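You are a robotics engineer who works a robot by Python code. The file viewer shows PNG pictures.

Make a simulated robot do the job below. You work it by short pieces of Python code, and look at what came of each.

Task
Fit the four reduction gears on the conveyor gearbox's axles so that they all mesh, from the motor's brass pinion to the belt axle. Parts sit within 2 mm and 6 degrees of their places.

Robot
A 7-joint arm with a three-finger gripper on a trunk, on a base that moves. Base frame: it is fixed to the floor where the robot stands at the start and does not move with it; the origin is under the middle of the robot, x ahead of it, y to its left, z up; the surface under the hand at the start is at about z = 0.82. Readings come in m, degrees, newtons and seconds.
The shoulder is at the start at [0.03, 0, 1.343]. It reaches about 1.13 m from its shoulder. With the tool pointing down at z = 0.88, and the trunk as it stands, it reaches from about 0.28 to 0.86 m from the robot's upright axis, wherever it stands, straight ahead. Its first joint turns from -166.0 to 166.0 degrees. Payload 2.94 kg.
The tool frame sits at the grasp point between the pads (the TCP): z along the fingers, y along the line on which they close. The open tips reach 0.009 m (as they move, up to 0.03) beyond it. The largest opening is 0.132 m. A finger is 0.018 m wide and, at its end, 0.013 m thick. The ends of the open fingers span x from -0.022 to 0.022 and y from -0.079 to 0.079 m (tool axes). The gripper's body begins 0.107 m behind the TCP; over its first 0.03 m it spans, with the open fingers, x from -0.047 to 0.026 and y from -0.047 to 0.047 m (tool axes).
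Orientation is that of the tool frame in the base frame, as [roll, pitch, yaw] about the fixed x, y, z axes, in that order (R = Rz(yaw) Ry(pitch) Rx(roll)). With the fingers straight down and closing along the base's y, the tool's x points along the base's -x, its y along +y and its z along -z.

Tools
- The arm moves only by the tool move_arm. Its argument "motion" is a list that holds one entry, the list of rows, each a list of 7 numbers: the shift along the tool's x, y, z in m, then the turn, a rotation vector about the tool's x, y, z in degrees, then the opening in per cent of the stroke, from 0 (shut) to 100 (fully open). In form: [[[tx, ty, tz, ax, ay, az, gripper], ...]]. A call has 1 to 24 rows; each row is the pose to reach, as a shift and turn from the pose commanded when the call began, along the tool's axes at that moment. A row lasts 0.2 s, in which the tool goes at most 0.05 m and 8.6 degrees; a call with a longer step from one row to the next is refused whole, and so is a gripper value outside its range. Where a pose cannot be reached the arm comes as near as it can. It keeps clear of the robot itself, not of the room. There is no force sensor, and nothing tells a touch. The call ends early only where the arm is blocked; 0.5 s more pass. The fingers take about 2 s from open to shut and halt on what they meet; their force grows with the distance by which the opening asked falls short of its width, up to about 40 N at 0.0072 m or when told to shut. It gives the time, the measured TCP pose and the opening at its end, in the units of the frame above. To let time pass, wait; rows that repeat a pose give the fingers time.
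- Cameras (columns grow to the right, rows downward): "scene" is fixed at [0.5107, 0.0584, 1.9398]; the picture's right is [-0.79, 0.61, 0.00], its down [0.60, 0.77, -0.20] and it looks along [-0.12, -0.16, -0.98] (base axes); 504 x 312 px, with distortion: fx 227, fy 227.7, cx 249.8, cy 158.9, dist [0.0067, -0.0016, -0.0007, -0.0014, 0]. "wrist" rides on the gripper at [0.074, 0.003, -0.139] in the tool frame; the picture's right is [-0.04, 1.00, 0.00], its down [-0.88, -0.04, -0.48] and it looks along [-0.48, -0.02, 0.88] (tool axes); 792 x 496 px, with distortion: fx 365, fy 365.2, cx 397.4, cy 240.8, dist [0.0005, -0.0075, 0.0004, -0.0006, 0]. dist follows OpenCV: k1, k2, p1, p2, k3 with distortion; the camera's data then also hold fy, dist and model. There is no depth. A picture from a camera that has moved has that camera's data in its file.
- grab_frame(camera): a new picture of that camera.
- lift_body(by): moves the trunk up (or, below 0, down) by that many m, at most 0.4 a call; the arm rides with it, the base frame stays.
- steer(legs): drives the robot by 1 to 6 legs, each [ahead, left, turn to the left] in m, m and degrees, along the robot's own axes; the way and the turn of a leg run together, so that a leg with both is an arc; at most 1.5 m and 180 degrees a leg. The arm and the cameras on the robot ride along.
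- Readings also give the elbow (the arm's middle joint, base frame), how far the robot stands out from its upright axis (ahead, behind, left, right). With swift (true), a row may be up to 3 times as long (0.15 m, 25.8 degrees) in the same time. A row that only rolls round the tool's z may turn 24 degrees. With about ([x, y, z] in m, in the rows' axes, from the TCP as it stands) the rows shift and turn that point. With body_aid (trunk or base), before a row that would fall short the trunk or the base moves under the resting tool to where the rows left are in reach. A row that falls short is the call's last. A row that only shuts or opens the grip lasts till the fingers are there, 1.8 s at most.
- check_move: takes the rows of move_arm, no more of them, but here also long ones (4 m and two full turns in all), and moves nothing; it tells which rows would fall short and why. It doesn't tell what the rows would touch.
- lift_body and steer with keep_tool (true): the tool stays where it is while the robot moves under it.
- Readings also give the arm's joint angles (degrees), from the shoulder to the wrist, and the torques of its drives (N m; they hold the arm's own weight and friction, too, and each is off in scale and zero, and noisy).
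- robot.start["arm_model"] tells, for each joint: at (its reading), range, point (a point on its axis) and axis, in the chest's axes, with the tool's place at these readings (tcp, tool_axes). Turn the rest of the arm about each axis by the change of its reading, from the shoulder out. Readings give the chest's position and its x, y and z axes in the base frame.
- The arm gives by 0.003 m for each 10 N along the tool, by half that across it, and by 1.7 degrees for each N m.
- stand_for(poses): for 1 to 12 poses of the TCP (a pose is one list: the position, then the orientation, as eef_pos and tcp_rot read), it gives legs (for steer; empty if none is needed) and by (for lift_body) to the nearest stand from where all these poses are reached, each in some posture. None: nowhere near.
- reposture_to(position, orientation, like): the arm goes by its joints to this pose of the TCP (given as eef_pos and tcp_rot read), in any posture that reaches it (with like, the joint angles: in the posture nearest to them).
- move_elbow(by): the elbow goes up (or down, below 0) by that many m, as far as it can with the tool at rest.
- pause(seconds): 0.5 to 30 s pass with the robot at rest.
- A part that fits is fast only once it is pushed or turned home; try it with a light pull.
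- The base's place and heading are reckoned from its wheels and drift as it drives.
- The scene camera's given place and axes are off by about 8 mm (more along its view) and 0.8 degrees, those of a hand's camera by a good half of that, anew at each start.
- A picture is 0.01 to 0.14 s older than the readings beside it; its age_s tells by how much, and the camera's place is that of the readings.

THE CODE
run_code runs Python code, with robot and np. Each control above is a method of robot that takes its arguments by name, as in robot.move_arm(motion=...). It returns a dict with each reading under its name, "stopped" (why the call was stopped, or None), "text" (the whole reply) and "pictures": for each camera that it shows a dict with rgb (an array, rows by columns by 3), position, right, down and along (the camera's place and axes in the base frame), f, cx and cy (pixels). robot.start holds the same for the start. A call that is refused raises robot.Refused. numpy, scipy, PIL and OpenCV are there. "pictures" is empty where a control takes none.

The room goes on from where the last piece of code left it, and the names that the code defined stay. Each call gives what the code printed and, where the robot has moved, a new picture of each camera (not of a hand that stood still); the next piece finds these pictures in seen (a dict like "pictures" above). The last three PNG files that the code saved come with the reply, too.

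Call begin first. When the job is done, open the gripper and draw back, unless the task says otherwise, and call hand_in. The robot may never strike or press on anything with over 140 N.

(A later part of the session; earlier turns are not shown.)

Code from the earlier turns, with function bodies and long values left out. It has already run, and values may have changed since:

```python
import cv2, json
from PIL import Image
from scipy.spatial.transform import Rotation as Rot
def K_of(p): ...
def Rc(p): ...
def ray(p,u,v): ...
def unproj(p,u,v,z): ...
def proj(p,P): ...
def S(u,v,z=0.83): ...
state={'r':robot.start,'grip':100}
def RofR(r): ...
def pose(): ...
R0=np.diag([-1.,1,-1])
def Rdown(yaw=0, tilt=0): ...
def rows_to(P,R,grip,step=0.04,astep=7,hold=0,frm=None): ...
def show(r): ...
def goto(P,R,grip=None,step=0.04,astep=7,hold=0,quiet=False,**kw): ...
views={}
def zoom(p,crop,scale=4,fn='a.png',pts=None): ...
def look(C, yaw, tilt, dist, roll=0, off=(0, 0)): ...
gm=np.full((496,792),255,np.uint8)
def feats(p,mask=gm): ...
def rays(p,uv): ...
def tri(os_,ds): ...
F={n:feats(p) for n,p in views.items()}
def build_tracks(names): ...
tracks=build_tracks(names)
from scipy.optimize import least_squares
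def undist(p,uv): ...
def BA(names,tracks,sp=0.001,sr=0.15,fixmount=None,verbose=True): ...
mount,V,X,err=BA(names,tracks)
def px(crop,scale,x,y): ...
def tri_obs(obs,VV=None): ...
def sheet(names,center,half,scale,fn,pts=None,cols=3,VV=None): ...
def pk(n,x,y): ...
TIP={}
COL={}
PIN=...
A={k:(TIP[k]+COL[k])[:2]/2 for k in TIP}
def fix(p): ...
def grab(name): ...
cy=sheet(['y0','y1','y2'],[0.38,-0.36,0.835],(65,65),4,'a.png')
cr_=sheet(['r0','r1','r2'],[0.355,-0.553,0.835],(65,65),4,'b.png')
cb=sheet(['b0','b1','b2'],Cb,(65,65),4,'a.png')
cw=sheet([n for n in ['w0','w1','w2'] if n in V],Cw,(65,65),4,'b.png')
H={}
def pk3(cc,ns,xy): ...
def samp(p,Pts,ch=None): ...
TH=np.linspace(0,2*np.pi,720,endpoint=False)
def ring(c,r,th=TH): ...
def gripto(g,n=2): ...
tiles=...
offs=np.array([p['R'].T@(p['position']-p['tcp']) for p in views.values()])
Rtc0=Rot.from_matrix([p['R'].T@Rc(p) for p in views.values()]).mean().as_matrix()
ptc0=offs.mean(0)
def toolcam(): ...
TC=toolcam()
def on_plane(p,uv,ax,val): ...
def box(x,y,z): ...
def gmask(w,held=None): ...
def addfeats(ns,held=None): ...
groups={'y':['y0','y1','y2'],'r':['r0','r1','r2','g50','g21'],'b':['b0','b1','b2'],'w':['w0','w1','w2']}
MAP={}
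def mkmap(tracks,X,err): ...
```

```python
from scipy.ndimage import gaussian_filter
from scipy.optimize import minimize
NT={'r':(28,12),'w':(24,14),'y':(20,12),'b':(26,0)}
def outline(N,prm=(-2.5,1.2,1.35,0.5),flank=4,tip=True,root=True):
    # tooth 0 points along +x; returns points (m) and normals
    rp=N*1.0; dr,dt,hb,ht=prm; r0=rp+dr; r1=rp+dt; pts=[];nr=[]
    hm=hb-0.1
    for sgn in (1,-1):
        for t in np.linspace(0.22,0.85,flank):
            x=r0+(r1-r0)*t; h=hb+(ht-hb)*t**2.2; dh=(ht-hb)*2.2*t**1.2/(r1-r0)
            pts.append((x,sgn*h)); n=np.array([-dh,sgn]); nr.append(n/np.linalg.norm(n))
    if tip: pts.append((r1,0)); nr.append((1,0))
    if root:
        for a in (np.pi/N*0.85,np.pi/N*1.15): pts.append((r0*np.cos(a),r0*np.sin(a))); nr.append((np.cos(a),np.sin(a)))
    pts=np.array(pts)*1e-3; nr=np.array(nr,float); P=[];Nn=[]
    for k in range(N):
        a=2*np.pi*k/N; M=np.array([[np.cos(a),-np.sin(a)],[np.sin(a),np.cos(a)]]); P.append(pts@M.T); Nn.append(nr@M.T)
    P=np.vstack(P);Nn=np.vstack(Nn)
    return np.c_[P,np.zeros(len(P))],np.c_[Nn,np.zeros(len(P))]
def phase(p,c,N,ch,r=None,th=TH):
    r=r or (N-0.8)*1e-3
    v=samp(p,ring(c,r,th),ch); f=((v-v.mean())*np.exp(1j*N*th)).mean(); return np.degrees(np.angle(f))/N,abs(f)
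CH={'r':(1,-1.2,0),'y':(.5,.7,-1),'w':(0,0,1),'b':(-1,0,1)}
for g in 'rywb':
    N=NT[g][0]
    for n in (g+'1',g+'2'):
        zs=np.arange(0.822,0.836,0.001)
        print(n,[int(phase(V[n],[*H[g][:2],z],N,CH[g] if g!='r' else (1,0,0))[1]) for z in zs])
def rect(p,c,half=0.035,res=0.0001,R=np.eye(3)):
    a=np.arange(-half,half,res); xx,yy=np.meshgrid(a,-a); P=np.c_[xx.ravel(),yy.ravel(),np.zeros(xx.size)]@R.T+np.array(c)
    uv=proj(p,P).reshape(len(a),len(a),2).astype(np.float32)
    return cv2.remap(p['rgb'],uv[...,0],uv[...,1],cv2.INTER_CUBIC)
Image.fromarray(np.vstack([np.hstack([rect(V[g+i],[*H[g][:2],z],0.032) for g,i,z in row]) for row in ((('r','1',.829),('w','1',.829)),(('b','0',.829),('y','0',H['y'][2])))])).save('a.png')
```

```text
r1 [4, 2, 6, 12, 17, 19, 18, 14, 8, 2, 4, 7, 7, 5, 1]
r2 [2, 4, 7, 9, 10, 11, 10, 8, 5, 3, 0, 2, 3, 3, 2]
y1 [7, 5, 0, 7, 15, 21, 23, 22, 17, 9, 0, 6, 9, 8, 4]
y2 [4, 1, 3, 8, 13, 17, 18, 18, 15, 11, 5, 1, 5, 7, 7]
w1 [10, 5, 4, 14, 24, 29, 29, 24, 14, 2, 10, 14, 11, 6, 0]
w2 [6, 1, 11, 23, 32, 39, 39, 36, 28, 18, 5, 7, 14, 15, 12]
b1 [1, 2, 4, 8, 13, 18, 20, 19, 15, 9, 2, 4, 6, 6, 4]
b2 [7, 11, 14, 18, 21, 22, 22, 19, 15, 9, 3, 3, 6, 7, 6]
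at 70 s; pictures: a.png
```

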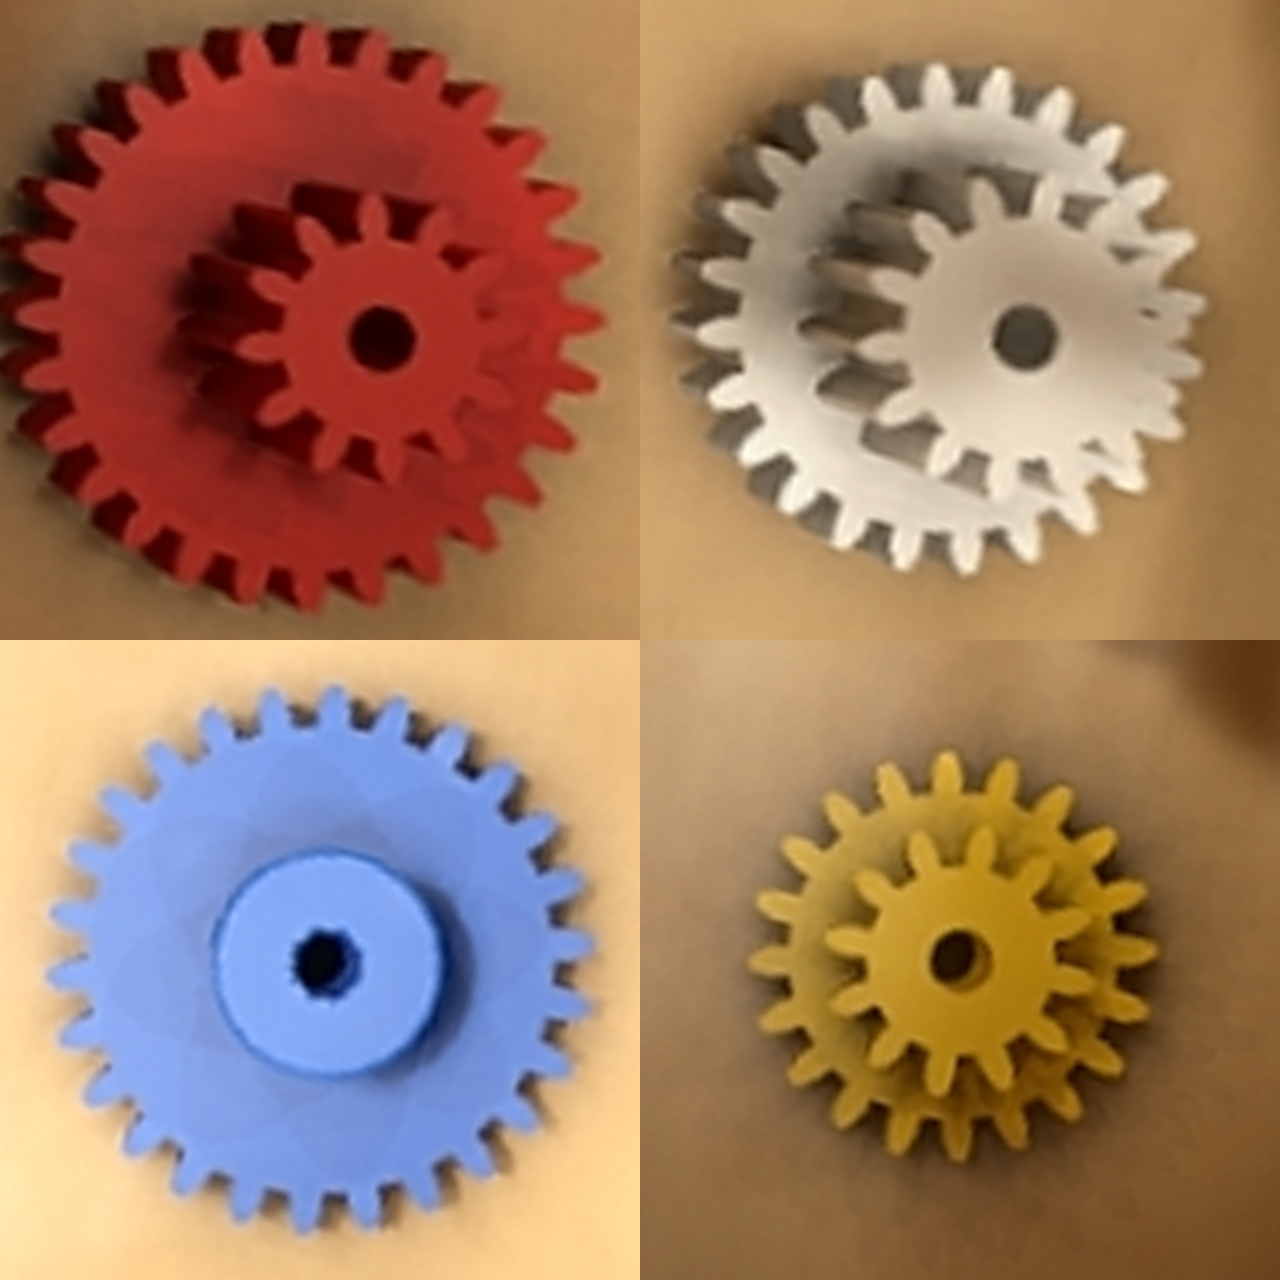

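```python
SH=dict(prm=(-2.5,1.6,1.3,0.55),hole=0.00325,dz=0.013,hub=0.011)
def Rz(a): return Rot.from_euler('z',a,degrees=True).as_matrix()
def model(g,pw,pp,parts='wph'):
    # gear frame: origin at top face centre. returns pts, normals, label
    Nw,Np=NT[g]; P=[];Nn=[];L=[]
    if 'w' in parts:
        a,b=outline(Nw,SH['prm']); P.append(a@Rz(pw).T-[0,0,SH['dz']]);Nn.append(b@Rz(pw).T);L+=[0]*len(a)
    if 'p' in parts:
        if Np: a,b=outline(Np,SH['prm'])
        else: b=ring([0,0,0],1,TH[::12]); a=b*SH['hub']
        P.append(a@Rz(pp).T);Nn.append(b@Rz(pp).T);L+=[1]*len(a)
    if 'h' in parts:
        b=ring([0,0,0],1,TH[::20]); P.append(b*SH['hole']);Nn.append(b);L+=[2]*len(b)
    return np.vstack(P),np.vstack(Nn),np.array(L)
NT['m']=(0,12)
def gworld(g,x,parts='wph',Rb=np.eye(3)):
    # x = cx,cy,cz (mm), tiltx,tilty, pw, pp (deg)
    P,Nn,L=model(g,x[5],x[6],parts); R=Rb@Rot.from_rotvec([x[3],x[4],0],degrees=True).as_matrix()
    return P@R.T+np.array(x[:3])*1e-3,Nn@R.T,L,R
def edges(p,g,x,rng,parts,mask=None,Rb=np.eye(3)):
    P,Nn,L,R=gworld(g,x,parts,Rb); uv=proj(p,P)
    t=proj(p,P+np.cross(R[:,2],Nn)*2e-4)-uv; n=np.c_[t[:,1],-t[:,0]]; n/=np.linalg.norm(n,axis=1,keepdims=True)
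    ok=np.ones(len(P),bool); c=np.array(x[:3])*1e-3
    rp=(NT[g][1]+2.2)*1e-3 if NT[g][1] else SH['hub']+.0006
    hull=cv2.convexHull(proj(p,np.r_[ring([0,0,0],rp,TH[::20]),ring([0,0,-SH['dz']],rp,TH[::20])]@R.T+c).astype(np.float32))
    for i in np.where(L==0)[0]: ok[i]=cv2.pointPolygonTest(hull,(float(uv[i,0]),float(uv[i,1])),False)<0
    if mask is not None: ok&=mask[np.clip(uv[:,1].round().astype(int),0,495),np.clip(uv[:,0].round().astype(int),0,791)]>0
    s_=np.arange(-rng-.5,rng+.51,0.1); Q=uv[:,None,:]+n[:,None,:]*s_[None,:,None]
    im=p['rgb'].astype(np.float32)
    v=cv2.remap(im,Q[...,0].astype(np.float32),Q[...,1].astype(np.float32),cv2.INTER_CUBIC)
    gr=np.linalg.norm(v[:,10:]-v[:,:-10],axis=2); s2=s_[5:-5]
    k=gr.argmax(1); gmx=gr.max(1); ok&=(k>0)&(k<len(s2)-1)&(gmx>8)
    return ok,uv+n*s2[k][:,None],n,np.minimum(gmx/30,1)
def fitgear(ps,g,x0,sig,parts='wph',masks=None,rngs=(1.6,1.2,1.0,0.8,0.8),Rb=np.eye(3),verbose=True):
    x0=np.array(x0,float); x=x0.copy(); sig=np.array(sig,float); masks=masks or [None]*len(ps)
    for rng in rngs:
        E=[edges(p,g,x,rng,parts,m,Rb) for p,m in zip(ps,masks)]
        def res(y):
            P=gworld(g,y,parts,Rb)[0]; out=[]
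            for p,(ok,q,n,wt) in zip(ps,E):
                r=(((proj(p,P)-q)*n).sum(1)*wt)[ok]/0.3; out.append(np.sign(r)*np.sqrt(np.log1p(r*r))*0.5)
            return np.r_[np.concatenate(out),(y-x0)/sig]
        sol=least_squares(res,x,diff_step=None,x_scale=np.minimum(sig,1),max_nfev=15); x=sol.x
    P=gworld(g,x,parts,Rb)[0]; e=np.concatenate([((proj(p,P)-q)*n).sum(1)[ok] for p,(ok,q,n,wt) in zip(ps,E)])
    if verbose: print(g,'fit',x.round(2),'n',len(e),'mad',np.median(np.abs(e)).round(3))
    return x
def overlay(p,items,half=75,scale=7,center=None,Rb=np.eye(3),extra=None):
    P=np.vstack([gworld(g,x,parts,Rb)[0] for g,x,parts in items]); c=proj(p,np.array(items[0][1][:3])*1e-3 if center is None else center)[0]
    x0,y0=int(c[0]-half),int(c[1]-half)
    a=np.array(Image.fromarray(p['rgb']).crop((x0,y0,x0+2*half,y0+2*half)).resize((2*half*scale,)*2,Image.BICUBIC))
    for q in proj(p,P): cv2.circle(a,(int(round((q[0]-x0+.5)*scale-.5)),int(round((q[1]-y0+.5)*scale-.5))),1,(0,255,0),-1)
    if extra is not None:
        for q in proj(p,extra): cv2.circle(a,(int(round((q[0]-x0+.5)*scale-.5)),int(round((q[1]-y0+.5)*scale-.5))),1,(0,255,255),-1)
    return a
G={}
for g in 'rywb':
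    Nw,Np=NT[g]; p=V[g+'0']
    pw=phase(p,H[g]-[0,0,.013],Nw,CH[g])[0]; pp=phase(V[g+'1'],H[g],Np,CH[g] if g!='r' else (1,0,0))[0] if Np else 0
    print(pw,pp)
    G[g]=fitgear([V[g+str(i)] for i in range(3)],g,[*(H[g]*1000),0,0,pw,pp],[2,2,2,.3,.3,3,3])
Image.fromarray(np.vstack([np.hstack([overlay(V[g+'1'],[(g,G[g],'wph')],55,6) for g in row]) for row in ('ry','wb')])).save('a.png')
```

```text
-0.42103197877165766 3.82980747035811
r fit [ 3.5858e+02 -5.5885e+02  8.4033e+02 -2.3000e-01 -2.0000e-02  1.4000e-01
  3.8600e+00] n 1162 mad 0.217
1.6303537356955977 -11.269718828978528
y fit [ 3.8254e+02 -3.6189e+02  8.4117e+02 -1.2000e-01  1.0000e-02  1.8900e+00
 -1.0390e+01] n 1032 mad 0.294
3.7872350834297346 3.7958623425661417
w fit [ 7.6033e+02  1.7695e+02  8.4096e+02 -8.0000e-02 -1.4000e-01  2.9300e+00
  3.3300e+00] n 1082 mad 0.235
3.5247293768526693 0
b fit [ 5.5805e+02  1.8280e+02  8.4088e+02  1.8000e-01 -1.5000e-01  3.3700e+00
 -5.1600e+00] n 949 mad 0.268
at 70 s; pictures: a.png
```

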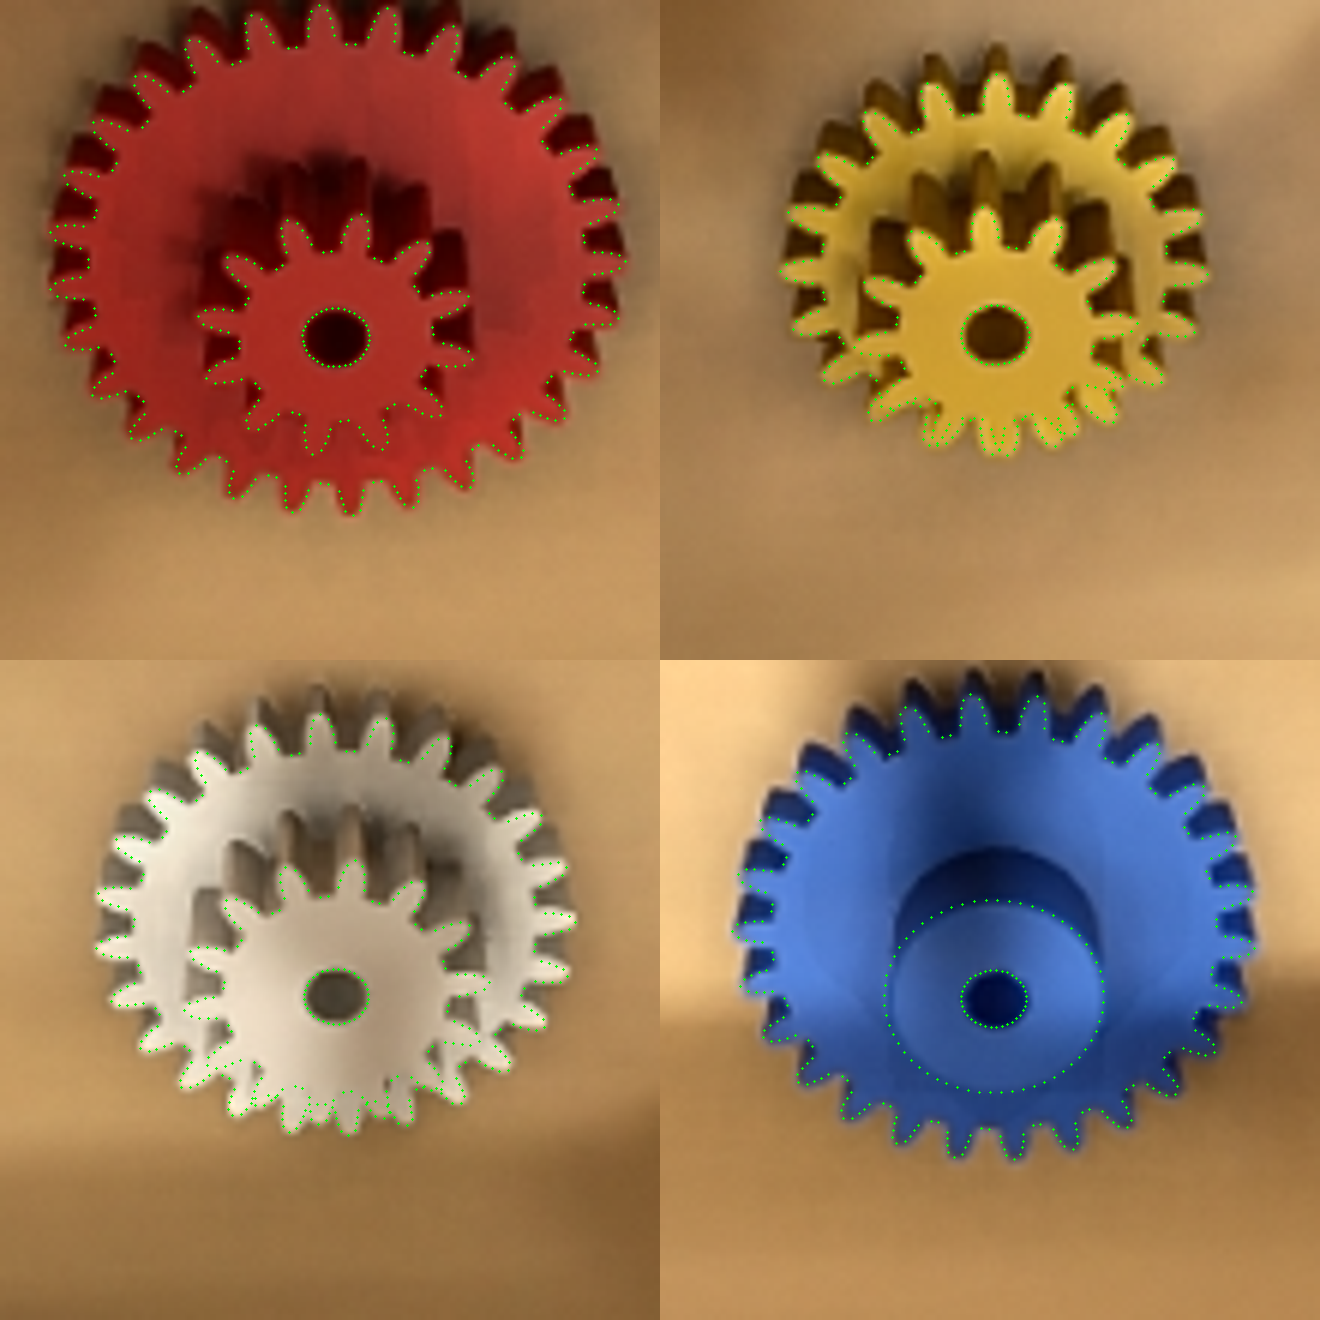

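```python
np.set_printoptions(suppress=True,precision=3,linewidth=150)
def shape_res():
    acc={}
    for g in 'rywb':
        for i in range(3):
            p=V[g+str(i)]; ok,q,n,wt=edges(p,g,G[g],1.0,'wph'); P,Nn,L,R=gworld(g,G[g])
            d=((q-proj(p,P))*n).sum(1); sc_=((proj(p,P+Nn*1e-3)-proj(p,P))*n).sum(1); d=d/sc_
            idx=np.where(L==0)[0]
            for j in idx:
                if ok[j]: acc.setdefault((g,(j%11)%4 if j%11<8 else min(j%11,9)),[]).append(d[j])
            acc.setdefault((g,'h'),[]).extend(d[(L==2)&ok]); 
    for g in 'rywb': print(g,[round(float(np.median(acc[(g,k)])),2) for k in (0,1,2,3,8,9,'h')])
shape_res()
SH['prm']=(-2.45,1.68,1.42,0.62)
for g in 'rywb': G[g]=fitgear([V[g+str(i)] for i in range(3)],g,G[g],[2,2,2,.3,.3,3,3])
shape_res()
for g in 'rywb':
    for i in range(3): fitgear([V[g+str(i)]],g,G[g],[3,3,3,.3,.3,3,3])
```

```text
r [0.18, 0.13, 0.14, 0.13, 0.07, 0.06, -0.12]
y [0.3, 0.33, 0.26, 0.18, 0.0, -0.06, -0.15]
w [0.14, 0.14, 0.17, 0.07, 0.13, 0.07, -0.14]
b [0.31, 0.31, 0.29, 0.19, 0.03, 0.0, -0.06]
r fit [ 358.63 -558.85  840.29   -0.18    0.03   -0.38    3.78] n 1361 mad 0.21
y fit [ 382.57 -361.9   841.1    -0.09    0.12    1.67  -10.43] n 1061 mad 0.202
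w fit [760.37 176.93 840.92  -0.08  -0.05   3.59   3.61] n 1279 mad 0.285
b fit [558.11 182.79 840.79   0.28  -0.12   3.5  -10.73] n 1019 mad 0.209
r [0.25, 0.25, 0.2, 0.12, 0.06, 0.0, -0.12]
y [0.18, 0.21, 0.14, 0.06, 0.0, -0.12, -0.17]
w [0.26, 0.28, 0.21, 0.13, 0.07, 0.07, -0.14]
b [0.19, 0.21, 0.19, 0.07, -0.06, -0.06, -0.06]
r fit [ 358.54 -558.84  840.99   -0.2     0.02   -0.34    3.77] n 462 mad 0.196
r fit [ 358.34 -558.81  840.79   -0.18    0.15   -0.42    3.81] n 458 mad 0.205
r fit [ 358.47 -558.41  841.31   -0.08    0.08   -0.38    3.84] n 445 mad 0.201
y fit [ 382.67 -361.9   840.98   -0.07    0.14    1.68  -10.41] n 388 mad 0.199
y fit [ 382.76 -361.84  840.79   -0.17    0.14    1.63  -10.44] n 327 mad 0.209
y fit [ 382.38 -361.92  841.31   -0.02    0.11    1.7   -10.34] n 348 mad 0.194
w fit [760.24 177.05 843.23  -0.09   0.04   3.82   3.79] n 449 mad 0.212
w fit [760.29 176.89 840.86  -0.1    0.01   3.54   3.64] n 401 mad 0.198
w fit [759.86 176.75 842.23  -0.05  -0.01   3.59   3.59] n 435 mad 0.202
b fit [557.98 182.86 840.79   0.24  -0.2    3.53 -10.73] n 348 mad 0.203
b fit [558.28 182.94 840.9    0.24  -0.01   3.53 -10.84] n 355 mad 0.206
b fit [558.15 182.68 840.54   0.19  -0.14   3.49  -6.08] n 356 mad 0.186
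at 70 s; pictures: none, as the robot has not moved
```

```python
SH['prm']=(-2.48,1.68,1.65,0.72); SH['hole']=0.00312; SH['hub']=0.0108
for g in 'rywb': G[g]=fitgear([V[g+str(i)] for i in range(3)],g,G[g],[2,2,2,.3,.3,3,3])
shape_res()
for g in 'rywb':
    for i in range(3): fitgear([V[g+str(i)]],g,G[g],[3,3,3,.3,.3,3,3])
pm=phase(V['c0'],[PIN[0],PIN[1],0.839],12,(1,1,-1))[0]; print(pm)
G['m']=fitgear([V[n] for n in ('c0','c1','c2','c3','c4','c5','c6','c7','v1','v2')],'m',[PIN[0]*1e3,PIN[1]*1e3,839.5,0,0,0,pm],[1,1,2,.2,.2,1,3],parts='p')
Image.fromarray(np.hstack([overlay(V[n],[('m',G['m'],'p')],35,7) for n in ('c0','c1','c3')])).save('a.png')
A[0]=G['m'][:2]*1e-3
for i in range(4): d=A[i]-A[i+1]; print('from axle',i+1,'to',i,np.degrees(np.arctan2(d[1],d[0])).round(2),np.linalg.norm(d)*1e3)
```

```text
r fit [ 358.67 -558.86  840.25   -0.07    0.17   -0.43    3.77] n 1379 mad 0.109
y fit [ 382.6  -361.9   841.1    -0.02    0.2     1.66  -10.44] n 1061 mad 0.192
w fit [760.46 176.93 840.78  -0.02   0.11   3.66   3.74] n 1290 mad 0.106
b fit [558.13 182.78 840.77   0.36  -0.02   3.58  -8.38] n 1078 mad 0.204
r [0.0, 0.06, 0.06, 0.0, 0.06, 0.06, 0.0]
y [-0.06, 0.0, 0.0, -0.06, 0.0, -0.06, -0.06]
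w [0.0, 0.08, 0.07, 0.0, 0.13, 0.13, 0.0]
b [0.0, 0.0, 0.0, -0.06, -0.03, 0.0, 0.07]
r fit [ 358.59 -558.86  840.59   -0.01    0.14   -0.43    3.69] n 473 mad 0.11
r fit [ 358.48 -558.86  840.58   -0.08    0.29   -0.43    3.75] n 462 mad 0.109
r fit [ 358.6  -558.57  840.9     0.07    0.19   -0.42    3.89] n 451 mad 0.106
y fit [ 382.72 -361.93  840.18    0.02    0.26    1.66  -10.31] n 388 mad 0.1
y fit [ 383.1  -361.95  840.18   -0.13    0.18    1.63  -10.6 ] n 327 mad 0.102
y fit [ 382.59 -362.15  840.65    0.03    0.17    1.68  -10.39] n 345 mad 0.106
w fit [760.29 177.04 842.81  -0.07   0.2    3.78   3.85] n 454 mad 0.101
w fit [760.56 176.82 840.43  -0.04   0.16   3.53   3.62] n 398 mad 0.103
w fit [760.14 176.83 841.63  -0.04   0.11   3.63   3.61] n 435 mad 0.1
b fit [558.06 182.82 840.34   0.37  -0.02   3.57  -8.33] n 354 mad 0.12
b fit [558.39 182.97 840.73   0.21   0.06   3.52  -8.38] n 364 mad 0.106
b fit [558.19 182.69 840.46   0.21  -0.06   3.47  -8.38] n 354 mad 0.102
-14.513711163677241
m fit [ 492.66 -136.33  840.92    0.03    0.02    0.    -14.25] n 1319 mad 0.101
from axle 1 to 0 125.73 39.99799204900847
from axle 2 to 1 35.73 36.01607636369214
from axle 3 to 2 135.93 34.11162553698661
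from axle 4 to 3 40.75 38.109091119525004
at 70 s; pictures: a.png
```

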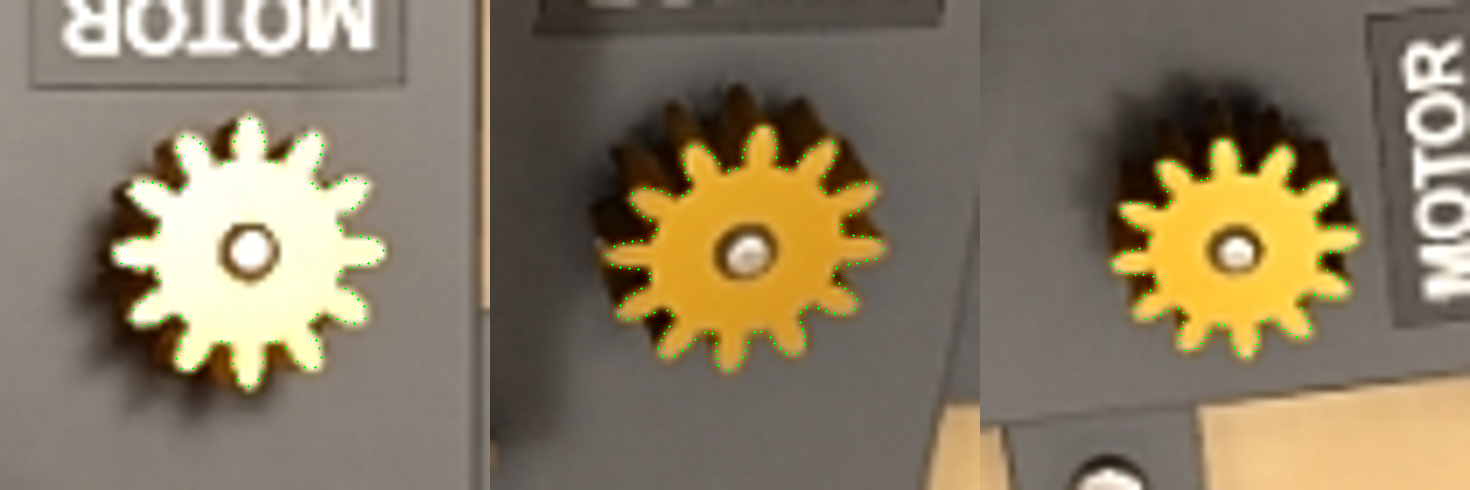

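```python
def Tview(p):
    q=dict(p); q['position']=R0@TC['position']; q['right'],q['down'],q['along']=(R0@Rc(TC)).T; return q
def toolpose(p):
    # T frame (tool flipped upright) in the world, from a camera pose
    t=Tview(p); R=Rc(p)@Rc(t).T; return p['position']-R@t['position'],R
def ypr(R): return Rot.from_matrix(R).as_euler('xyz',degrees=True)
def toT(p,x):
    o,R=toolpose(p); e=ypr(R); c=R.T@(np.array(x[:3])*1e-3-o)*1e3
    up=R.T@Rot.from_rotvec([x[3],x[4],0],degrees=True).apply([0,0,1])
    return np.array([*c,-np.degrees(up[1]),np.degrees(up[0]),x[5]-e[2],x[6]-e[2]])
def toW(p,x):
    o,R=toolpose(p); e=ypr(R); c=o*1e3+R@np.array(x[:3])
    up=R@Rot.from_rotvec([x[3],x[4],0],degrees=True).apply([0,0,1])
    return np.array([*c,-np.degrees(up[1]),np.degrees(up[0]),x[5]+e[2],x[6]+e[2]])
def fmask(w):
    m=np.full((496,792),255,np.uint8); h=w/2
    def fill(P): cv2.fillConvexPoly(m,cv2.convexHull(proj(TC,P).round().astype(np.int32)),0)
    for xs,sg in (((-.0102,.0102),-1),((-.023,.023),1)):
        fill(box(xs,(.001+sg*(h-.0005),.001+sg*(h+.015)),(0.0,.0315)))
        fill(box((xs[0]-.001,xs[1]+.001),(.001+sg*(h-.0005),.001+sg*(h+.021)),(-.05,.012)))
    return m
def relT(d=(0,0,0),rv=(0,0,0),grip=None,step=20,astep=7,hold=0,quiet=False):
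    # shift (mm) and turn (deg) in the upright tool frame T, relative to the commanded pose
    if grip is None: grip=state['grip']
    state['grip']=grip
    d=R0@np.array(d,float); rv=R0@np.array(rv,float)
    n=max(1,int(np.ceil(max(np.linalg.norm(d)/step,np.linalg.norm(rv)/astep))))
    rows=[[float(v) for v in (*(d*1e-3*i/n),*(rv*i/n),grip)] for i in range(1,n+1)]; rows+=[rows[-1]]*hold
    r=robot.move_arm(motion=[rows]); state['r']=r
    if not quiet: show(r)
    return r
def coarse(p,g,x,mask=None,span=3,parts='wph'):
    # grid search of the xy offset on edge strength
    im=cv2.GaussianBlur(p['rgb'].astype(np.float32),(0,0),0.7)
    gx=cv2.Sobel(im,cv2.CV_32F,1,0);gy=cv2.Sobel(im,cv2.CV_32F,0,1)
    P,Nn,L,R=gworld(g,x,parts); uv=proj(p,P); n=proj(p,P+Nn*1e-4)-uv; n/=np.linalg.norm(n,axis=1,keepdims=True)
    if mask is not None:
        ok=mask[uv[:,1].round().astype(int).clip(0,495),uv[:,0].round().astype(int).clip(0,791)]>0; P=P[ok];n=n[ok]
    best=(-1,)
    for dx in np.arange(-span,span+.01,.3):
        for dy in np.arange(-span,span+.01,.3):
            u=proj(p,P+[dx*1e-3,dy*1e-3,0]).astype(np.float32)[:,None,:]
            a=cv2.remap(gx,u[...,0],u[...,1],cv2.INTER_LINEAR)[:,0]*n[:,:1]+cv2.remap(gy,u[...,0],u[...,1],cv2.INTER_LINEAR)[:,0]*n[:,1:]
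            sc_=np.sqrt(np.linalg.norm(a,axis=1)).mean()
            if sc_>best[0]: best=(sc_,dx,dy)
    y=np.array(x,float); y[0]+=best[1]; y[1]+=best[2]; return y
def seeT(name,g,x0=None,sig=(3,3,1.0,.3,.3,3,3),span=3,fn='a.png'):
    p=grab(name); t=Tview(p); m=fmask(p['w'])
    if x0 is None: x0=toT(p,G[g]); print('pred',x0.round(2))
    x=coarse(t,g,x0,m,span) if span else x0
    x=fitgear([t],g,x,sig,masks=[m])
    if fn: Image.fromarray(overlay(t,[(g,x,'wph')],90,5)).save(fn)
    return x
yaw=G['r'][6]
goto([G['r'][0]/1e3,G['r'][1]/1e3,0.8406+0.0225+0.022],Rdown(yaw,0),hold=1)
xT=seeT('rh','r'); print(ypr(toolpose(V['rh'])[1]))
```

```text
t 70.7 pos [0.3581, -0.5568, 0.884] rot [-180.0, 0.4, -176.6] w 0.0423 stopped None
pred [ -0.5   -0.84 -45.32  -0.01   0.66  -3.81   0.4 ]
r fit [ -0.77  -1.29 -43.7    0.02   0.65  -3.8    0.42] n 387 mad 0.111
[-0.047 -0.493  3.376]
at 71 s; pictures: scene, wrist, a.png
```

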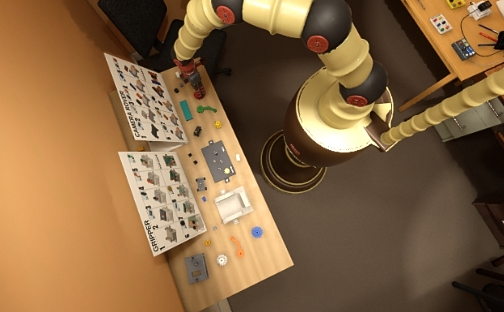

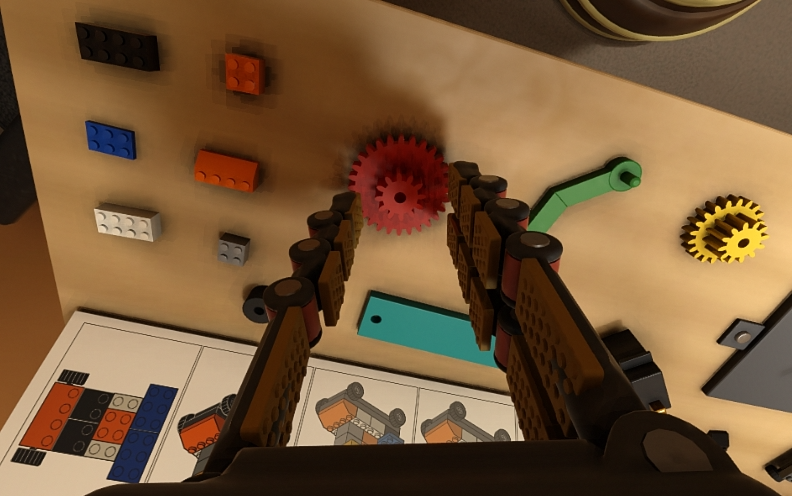

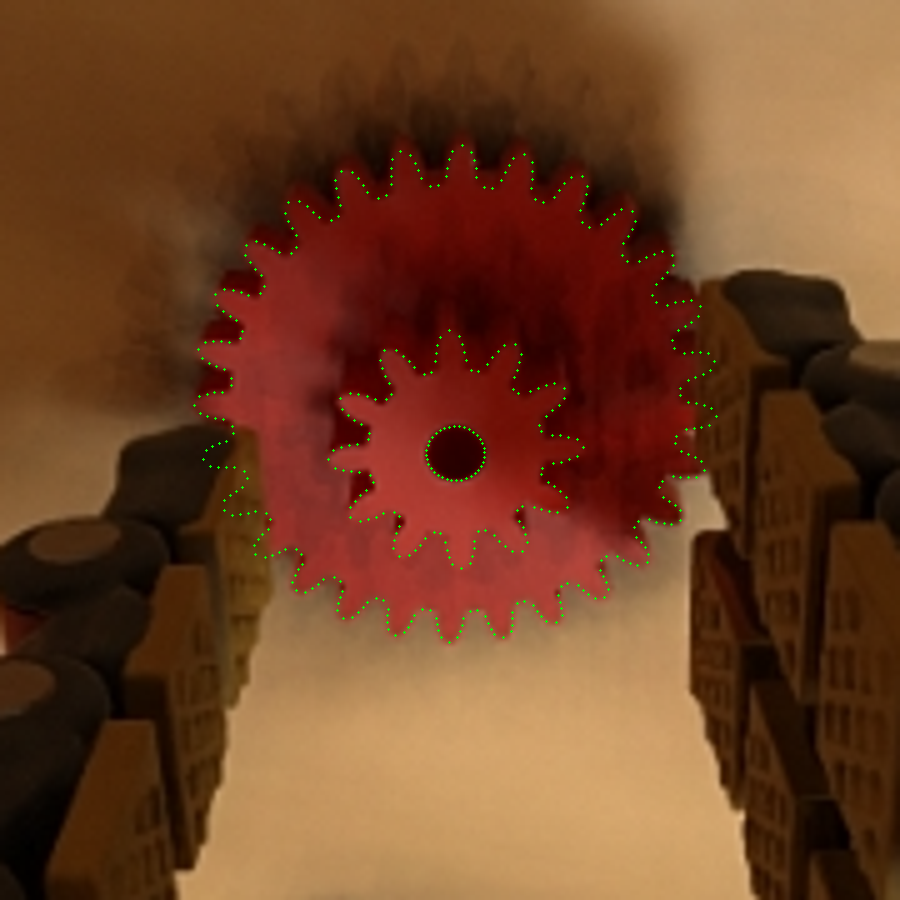

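```python
def alignT(xT,want,rv,**kw):
    R=Rot.from_rotvec(rv,degrees=True).as_matrix(); d=np.array(xT[:3])-R@np.array(want)
    print('move',d.round(2),np.round(rv,2)); return relT(d,rv,hold=1,**kw)
alignT(xT,(0,1.85,-22.3),(0,0.5,0.42),step=10)
xT=seeT('rg0','r',[0,1.85,-22.3,0,0.1,-4.2,0]); print(ypr(toolpose(V['rg0'])[1]))
```

```text
move [ -0.56  -3.14 -21.4 ] [0.   0.5  0.42]
t 71.8 pos [0.3598, -0.5621, 0.8624] rot [-179.9, -0.1, -176.1] w 0.0423 stopped None
r fit [ -1.14   2.24 -21.47   0.04   0.12  -4.33  -0.17] n 333 mad 0.123
[-0.155 -0.005  3.949]
at 72 s; pictures: scene, wrist, a.png
```

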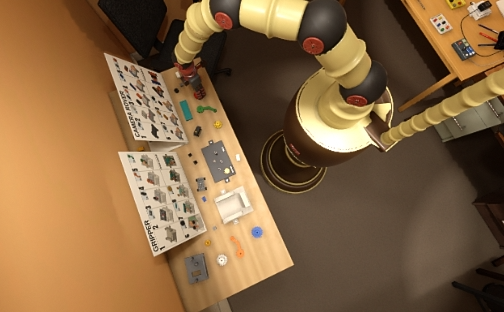

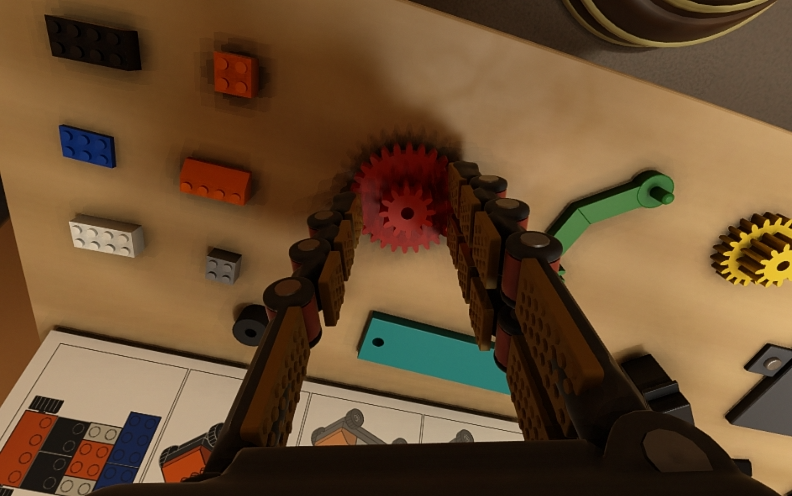

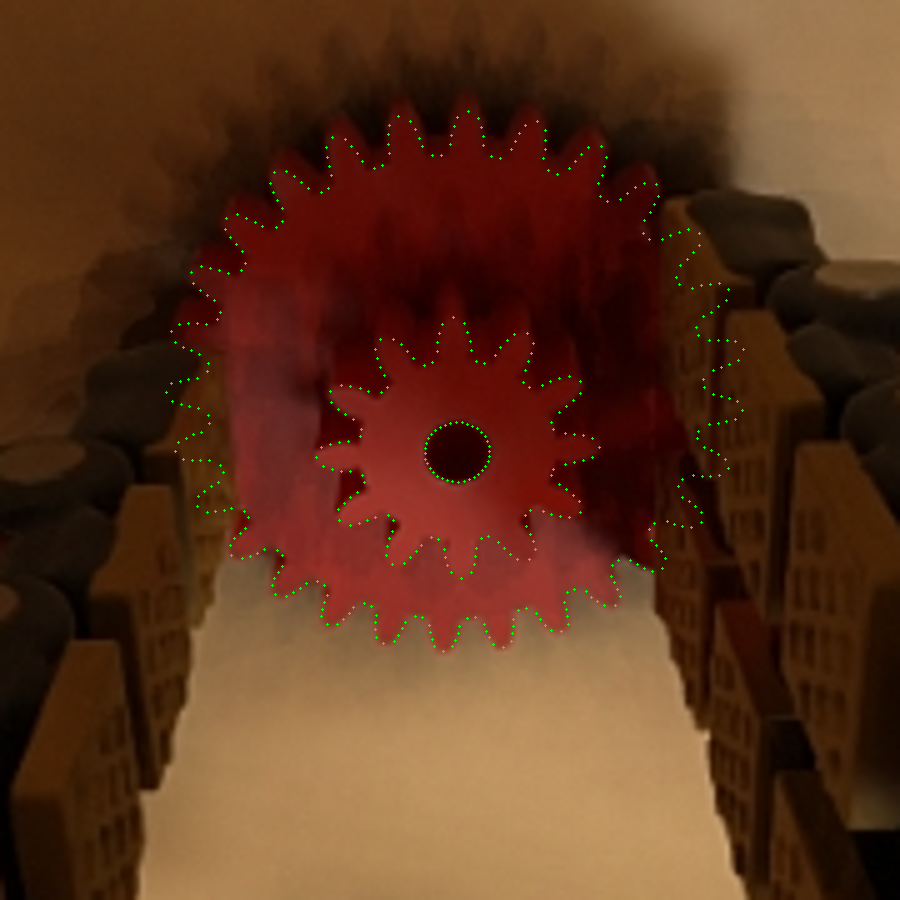

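```python
relT((-1.0,0.3,0.4),hold=1,grip=24)
xT0=seeT('rg1','r',[0,1.85,-22,0,0.1,-4.3,-.1],fn=None)
show(gripto(15,3))
xT=seeT('rg2','r',xT0,sig=(3,3,1,1,1,3,3))
```

```text
t 72.8 pos [0.3574, -0.5626, 0.8641] rot [-179.9, -0.1, -176.1] w 0.0316 stopped None
r fit [  0.37   2.1  -22.56  -0.01   0.15  -4.34  -0.  ] n 281 mad 0.127
t 74.2 pos [0.3577, -0.5624, 0.864] rot [-180.0, -0.2, -176.1] w 0.0256 stopped None
r fit [ -0.51   1.79 -22.36   0.02   0.07  -4.33   0.1 ] n 245 mad 0.117
at 74 s; pictures: scene, wrist, a.png
```

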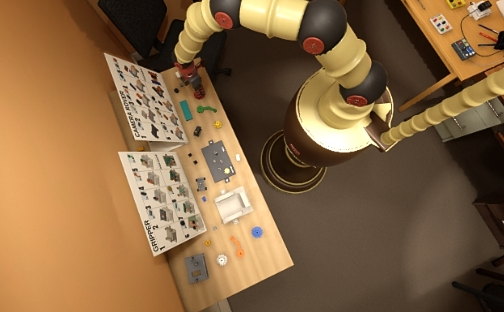

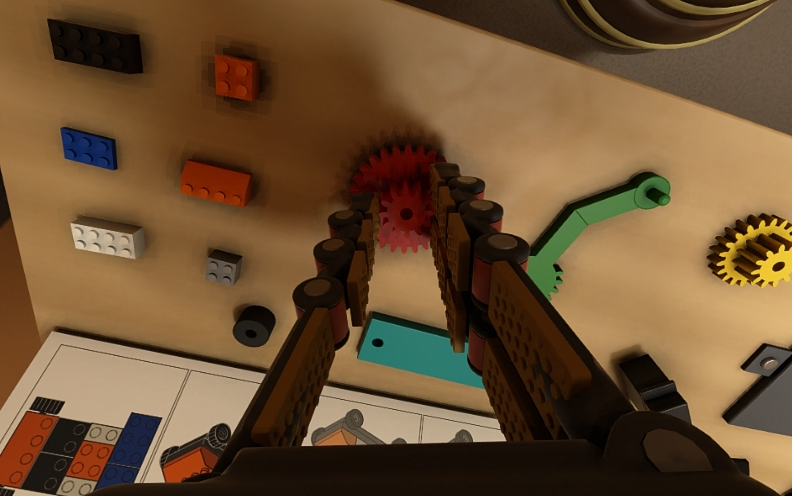

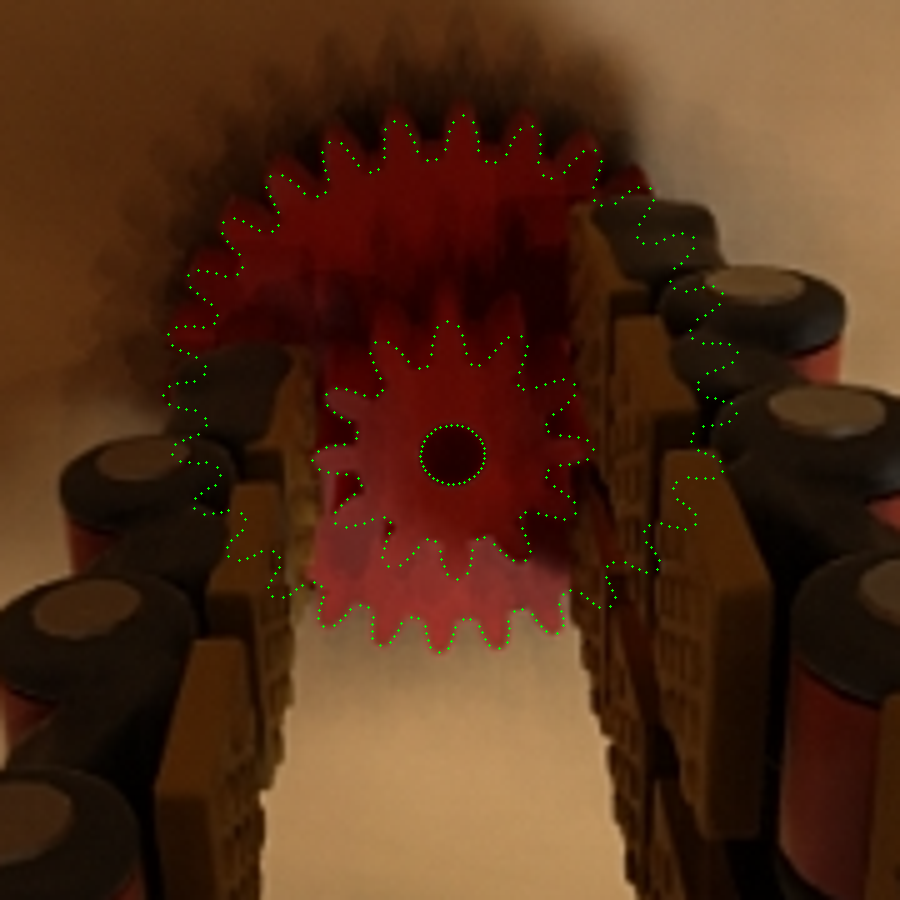

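```python
relT((0,0,30),step=10); relT((0,0,70),step=35)
def meshphase(k,p1,N1,N2):
    d=A[k-1]-A[k]; al=np.degrees(np.arctan2(d[1],d[0])); return al+180/N2-(p1-al-180)*N1/N2
def near(a,per,ref): return a+per*np.round((ref-a)/per)
def localize(name,held=None,key='plate',rad=10,verbose=True):
    p=V[name]; uv,ds,sz=feats(views[name],gmask(views[name]['w'],held)); F[name]=(uv,ds,sz)
    Xs=np.array([m[0] for m in MAP[key]]); zc=(Xs-p['position'])@Rc(p)[:,2]; pu=proj(p,Xs); M=[]
    for j,(x,dd) in enumerate(MAP[key]):
        if zc[j]<0.05: continue
        c=np.where(np.linalg.norm(uv-pu[j],axis=1)<rad)[0]
        if not len(c): continue
        D=np.linalg.norm(ds[c][:,None]-dd[None],axis=2).min(1)
        if D.min()<0.33: M.append((j,c[D.argmin()]))
    M=np.array(M); Xm=Xs[M[:,0]]; ob=undist(p,uv[M[:,1]]); Ra=Rc(p); Pa=p['position']
    def cam(e): return Ra@Rot.from_rotvec(e[3:],degrees=True).as_matrix(),Pa+e[:3]*1e-3
    def rr(e):
        R,P=cam(e); Pc=(Xm-P)@R; return (Pc[:,:2]/Pc[:,2:]-ob)*365
    e=np.zeros(6)
    for sc_ in (2,0.8,0.35):
        def res(e):
            r=rr(e)/sc_; nr=np.linalg.norm(r,axis=1,keepdims=True)+1e-9
            return np.r_[(r*np.sqrt(np.log1p(nr**2))/nr).ravel(),e[:3]/1.2,e[3:]/0.15]
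        e=least_squares(res,e).x
    R,P=cam(e); q=dict(p); q['position']=P; q['right'],q['down'],q['along']=R.T; V[name]=q
    er=np.linalg.norm(rr(e),axis=1)
    if verbose: print('loc',name,'n',len(M),'inl',(er<0.7).sum(),'med',np.median(er).round(2),e.round(2))
    return q
pw_t=meshphase(1,G['m'][6],12,28); yaw=near(pw_t-xT[5],360/28,16); print(yaw)
HT=xT.copy()
def tcp_for(k,xT,yaw,ztop):
    o=np.array([*A[k],ztop])-Rz(yaw)@np.array(xT[:3])*1e-3; return o
P=tcp_for(1,HT,yaw,0.93); print(P)
goto([P[0],P[1],0.965],Rdown(yaw,0),step=0.03,hold=2)
HT=seeT('r_a','r',HT,sig=(1,1,.4,1,1,2,2),span=1); q=localize('r_a',0.03); print(toW(q,HT),A[1]*1e3,ypr(toolpose(q)[1]))
```

```text
t 75.2 pos [0.3574, -0.5615, 0.8943] rot [-180.0, -0.2, -176.1] w 0.0256 stopped None
t 76.1 pos [0.3588, -0.5601, 0.9629] rot [179.9, -0.3, -176.1] w 0.0256 stopped None
16.47395029625244
[ 0.517 -0.17   0.952]
t 79.9 pos [0.5144, -0.171, 0.9646] rot [-179.8, 0.2, -163.2] w 0.0256 stopped None
r fit [ -0.4    1.77 -22.54   0.06   0.19  -4.28   0.09] n 273 mad 0.107
loc r_a n 97 inl 83 med 0.25 [-1.3  -1.13 -0.48 -0.16  0.06  0.03]
[ 513.917 -168.487  942.814   -0.026   -0.139   12.396   16.767] [ 516.011 -168.8  ] [-0.121 -0.313 16.676]
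at 80 s; pictures: scene, wrist, a.png
```

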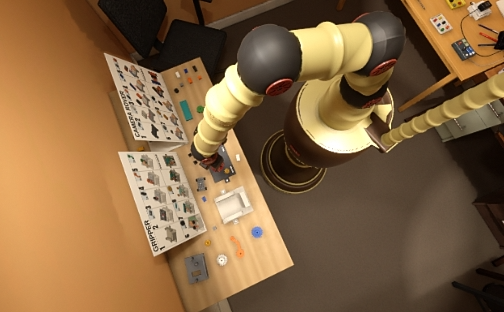

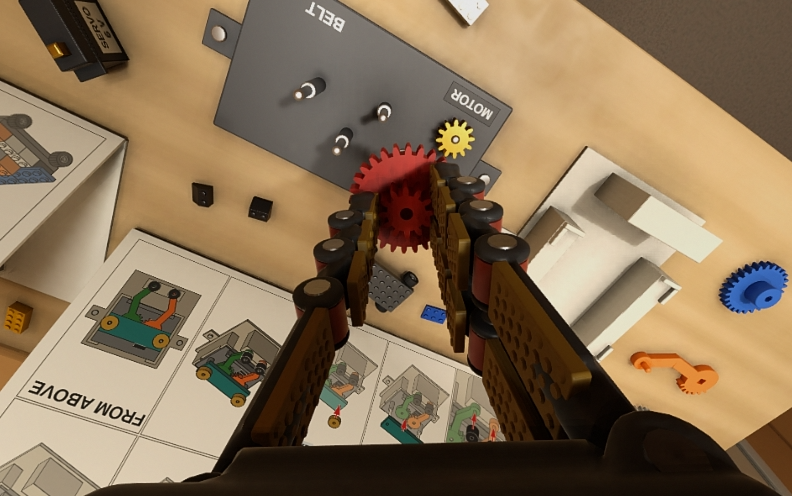

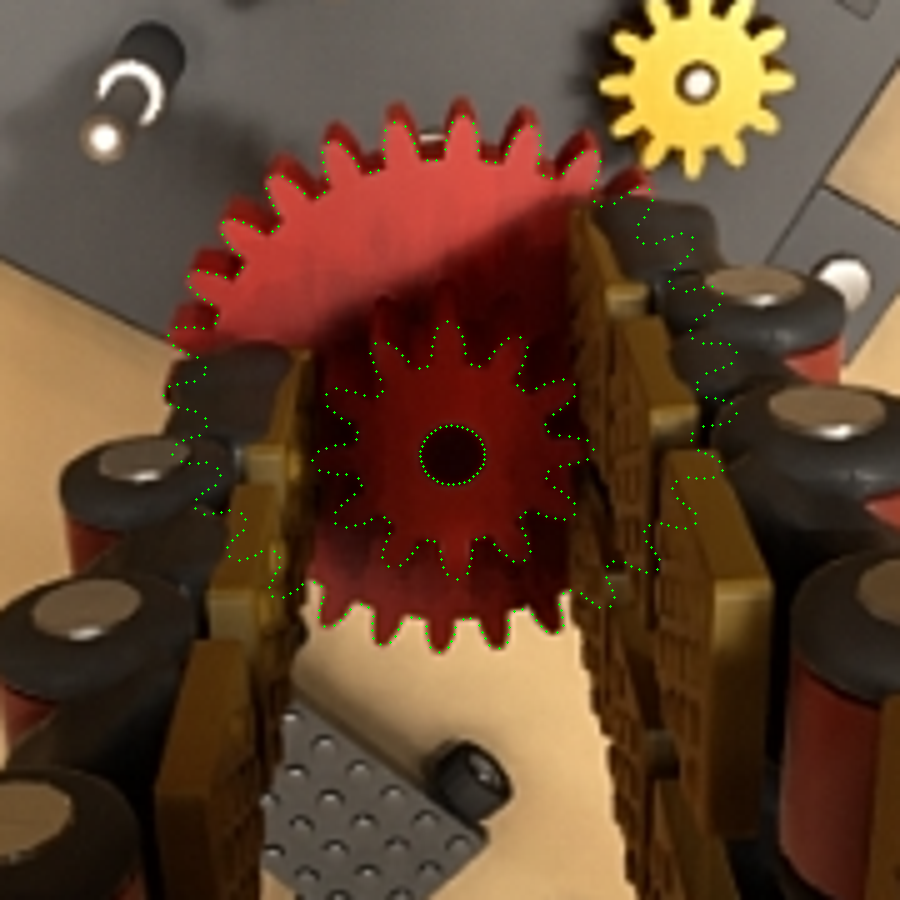

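```python
def servo(q,xT,k,ztop,pw=None,N=None,gain=1.0,step=10,level=True,hold=3):
    xw=toW(q,xT); o,R=toolpose(q)
    rv=np.array([-xw[3],-xw[4],0.]) if level else np.zeros(3)
    if pw is not None: rv[2]=near(pw,360/N,xw[5])-xw[5]
    dW=np.array([A[k][0]*1e3-xw[0],A[k][1]*1e3-xw[1],ztop-xw[2]]); dW[:2]*=gain
    rvT=R.T@rv; c=np.array(xT[:3]); d=R.T@dW+c-Rot.from_rotvec(rvT,degrees=True).apply(c)
    print('servo',dW.round(2),rv.round(2)); return relT(d,rvT,step=step,hold=hold)
def axpts():
    return np.vstack([ring(TIP[k],0.0017,TH[::60]) for k in TIP]+[ring(COL[k],0.0045,TH[::40]) for k in COL])
def check(name,g,k,pw,placed,fn='a.png',half=130,scale=4,sig=(1,1,.4,1,1,2,2),span=1):
    global HT
    HT=seeT(name,g,HT,sig=sig,span=span,fn=None); q=localize(name,NT[g][0]*1e-3+.002); xw=toW(q,HT); N=NT[g][0]
    print('gear err xy',(xw[:2]-A[k]*1e3).round(2),'bottom over tip',round(xw[2]-21-TIP[k][2]*1e3,2),'over seat',round(xw[2]-21-COL[k][2]*1e3,2),'tilt',xw[3:5].round(2),'phase err',round(xw[5]-near(pw,360/N,xw[5]),2))
    if fn: Image.fromarray(overlay(q,[(g,xw,'wph')]+placed,half,scale,extra=axpts())).save(fn)
    return q
servo(q,HT,1,880,pw_t,28,step=20)
q=check('r_b','r',1,pw_t,[('m',G['m'],'p')],half=150)
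```

```text
servo [  2.09  -0.31 -62.81] [ 0.03  0.14 -0.25]
t 81.3 pos [0.5166, -0.1713, 0.9022] rot [-179.7, 0.3, -163.2] w 0.0256 stopped None
r fit [ -0.41   1.79 -22.56  -0.06   0.06  -4.28   0.  ] n 270 mad 0.103
loc r_b n 77 inl 63 med 0.28 [-0.61  0.18 -0.16 -0.03  0.08 -0.07]
gear err xy [-0.44 -0.15] bottom over tip 4.86 over seat 28.71 tilt [-0.14 -0.29] phase err 0.28
at 81 s; pictures: scene, wrist, a.png
```

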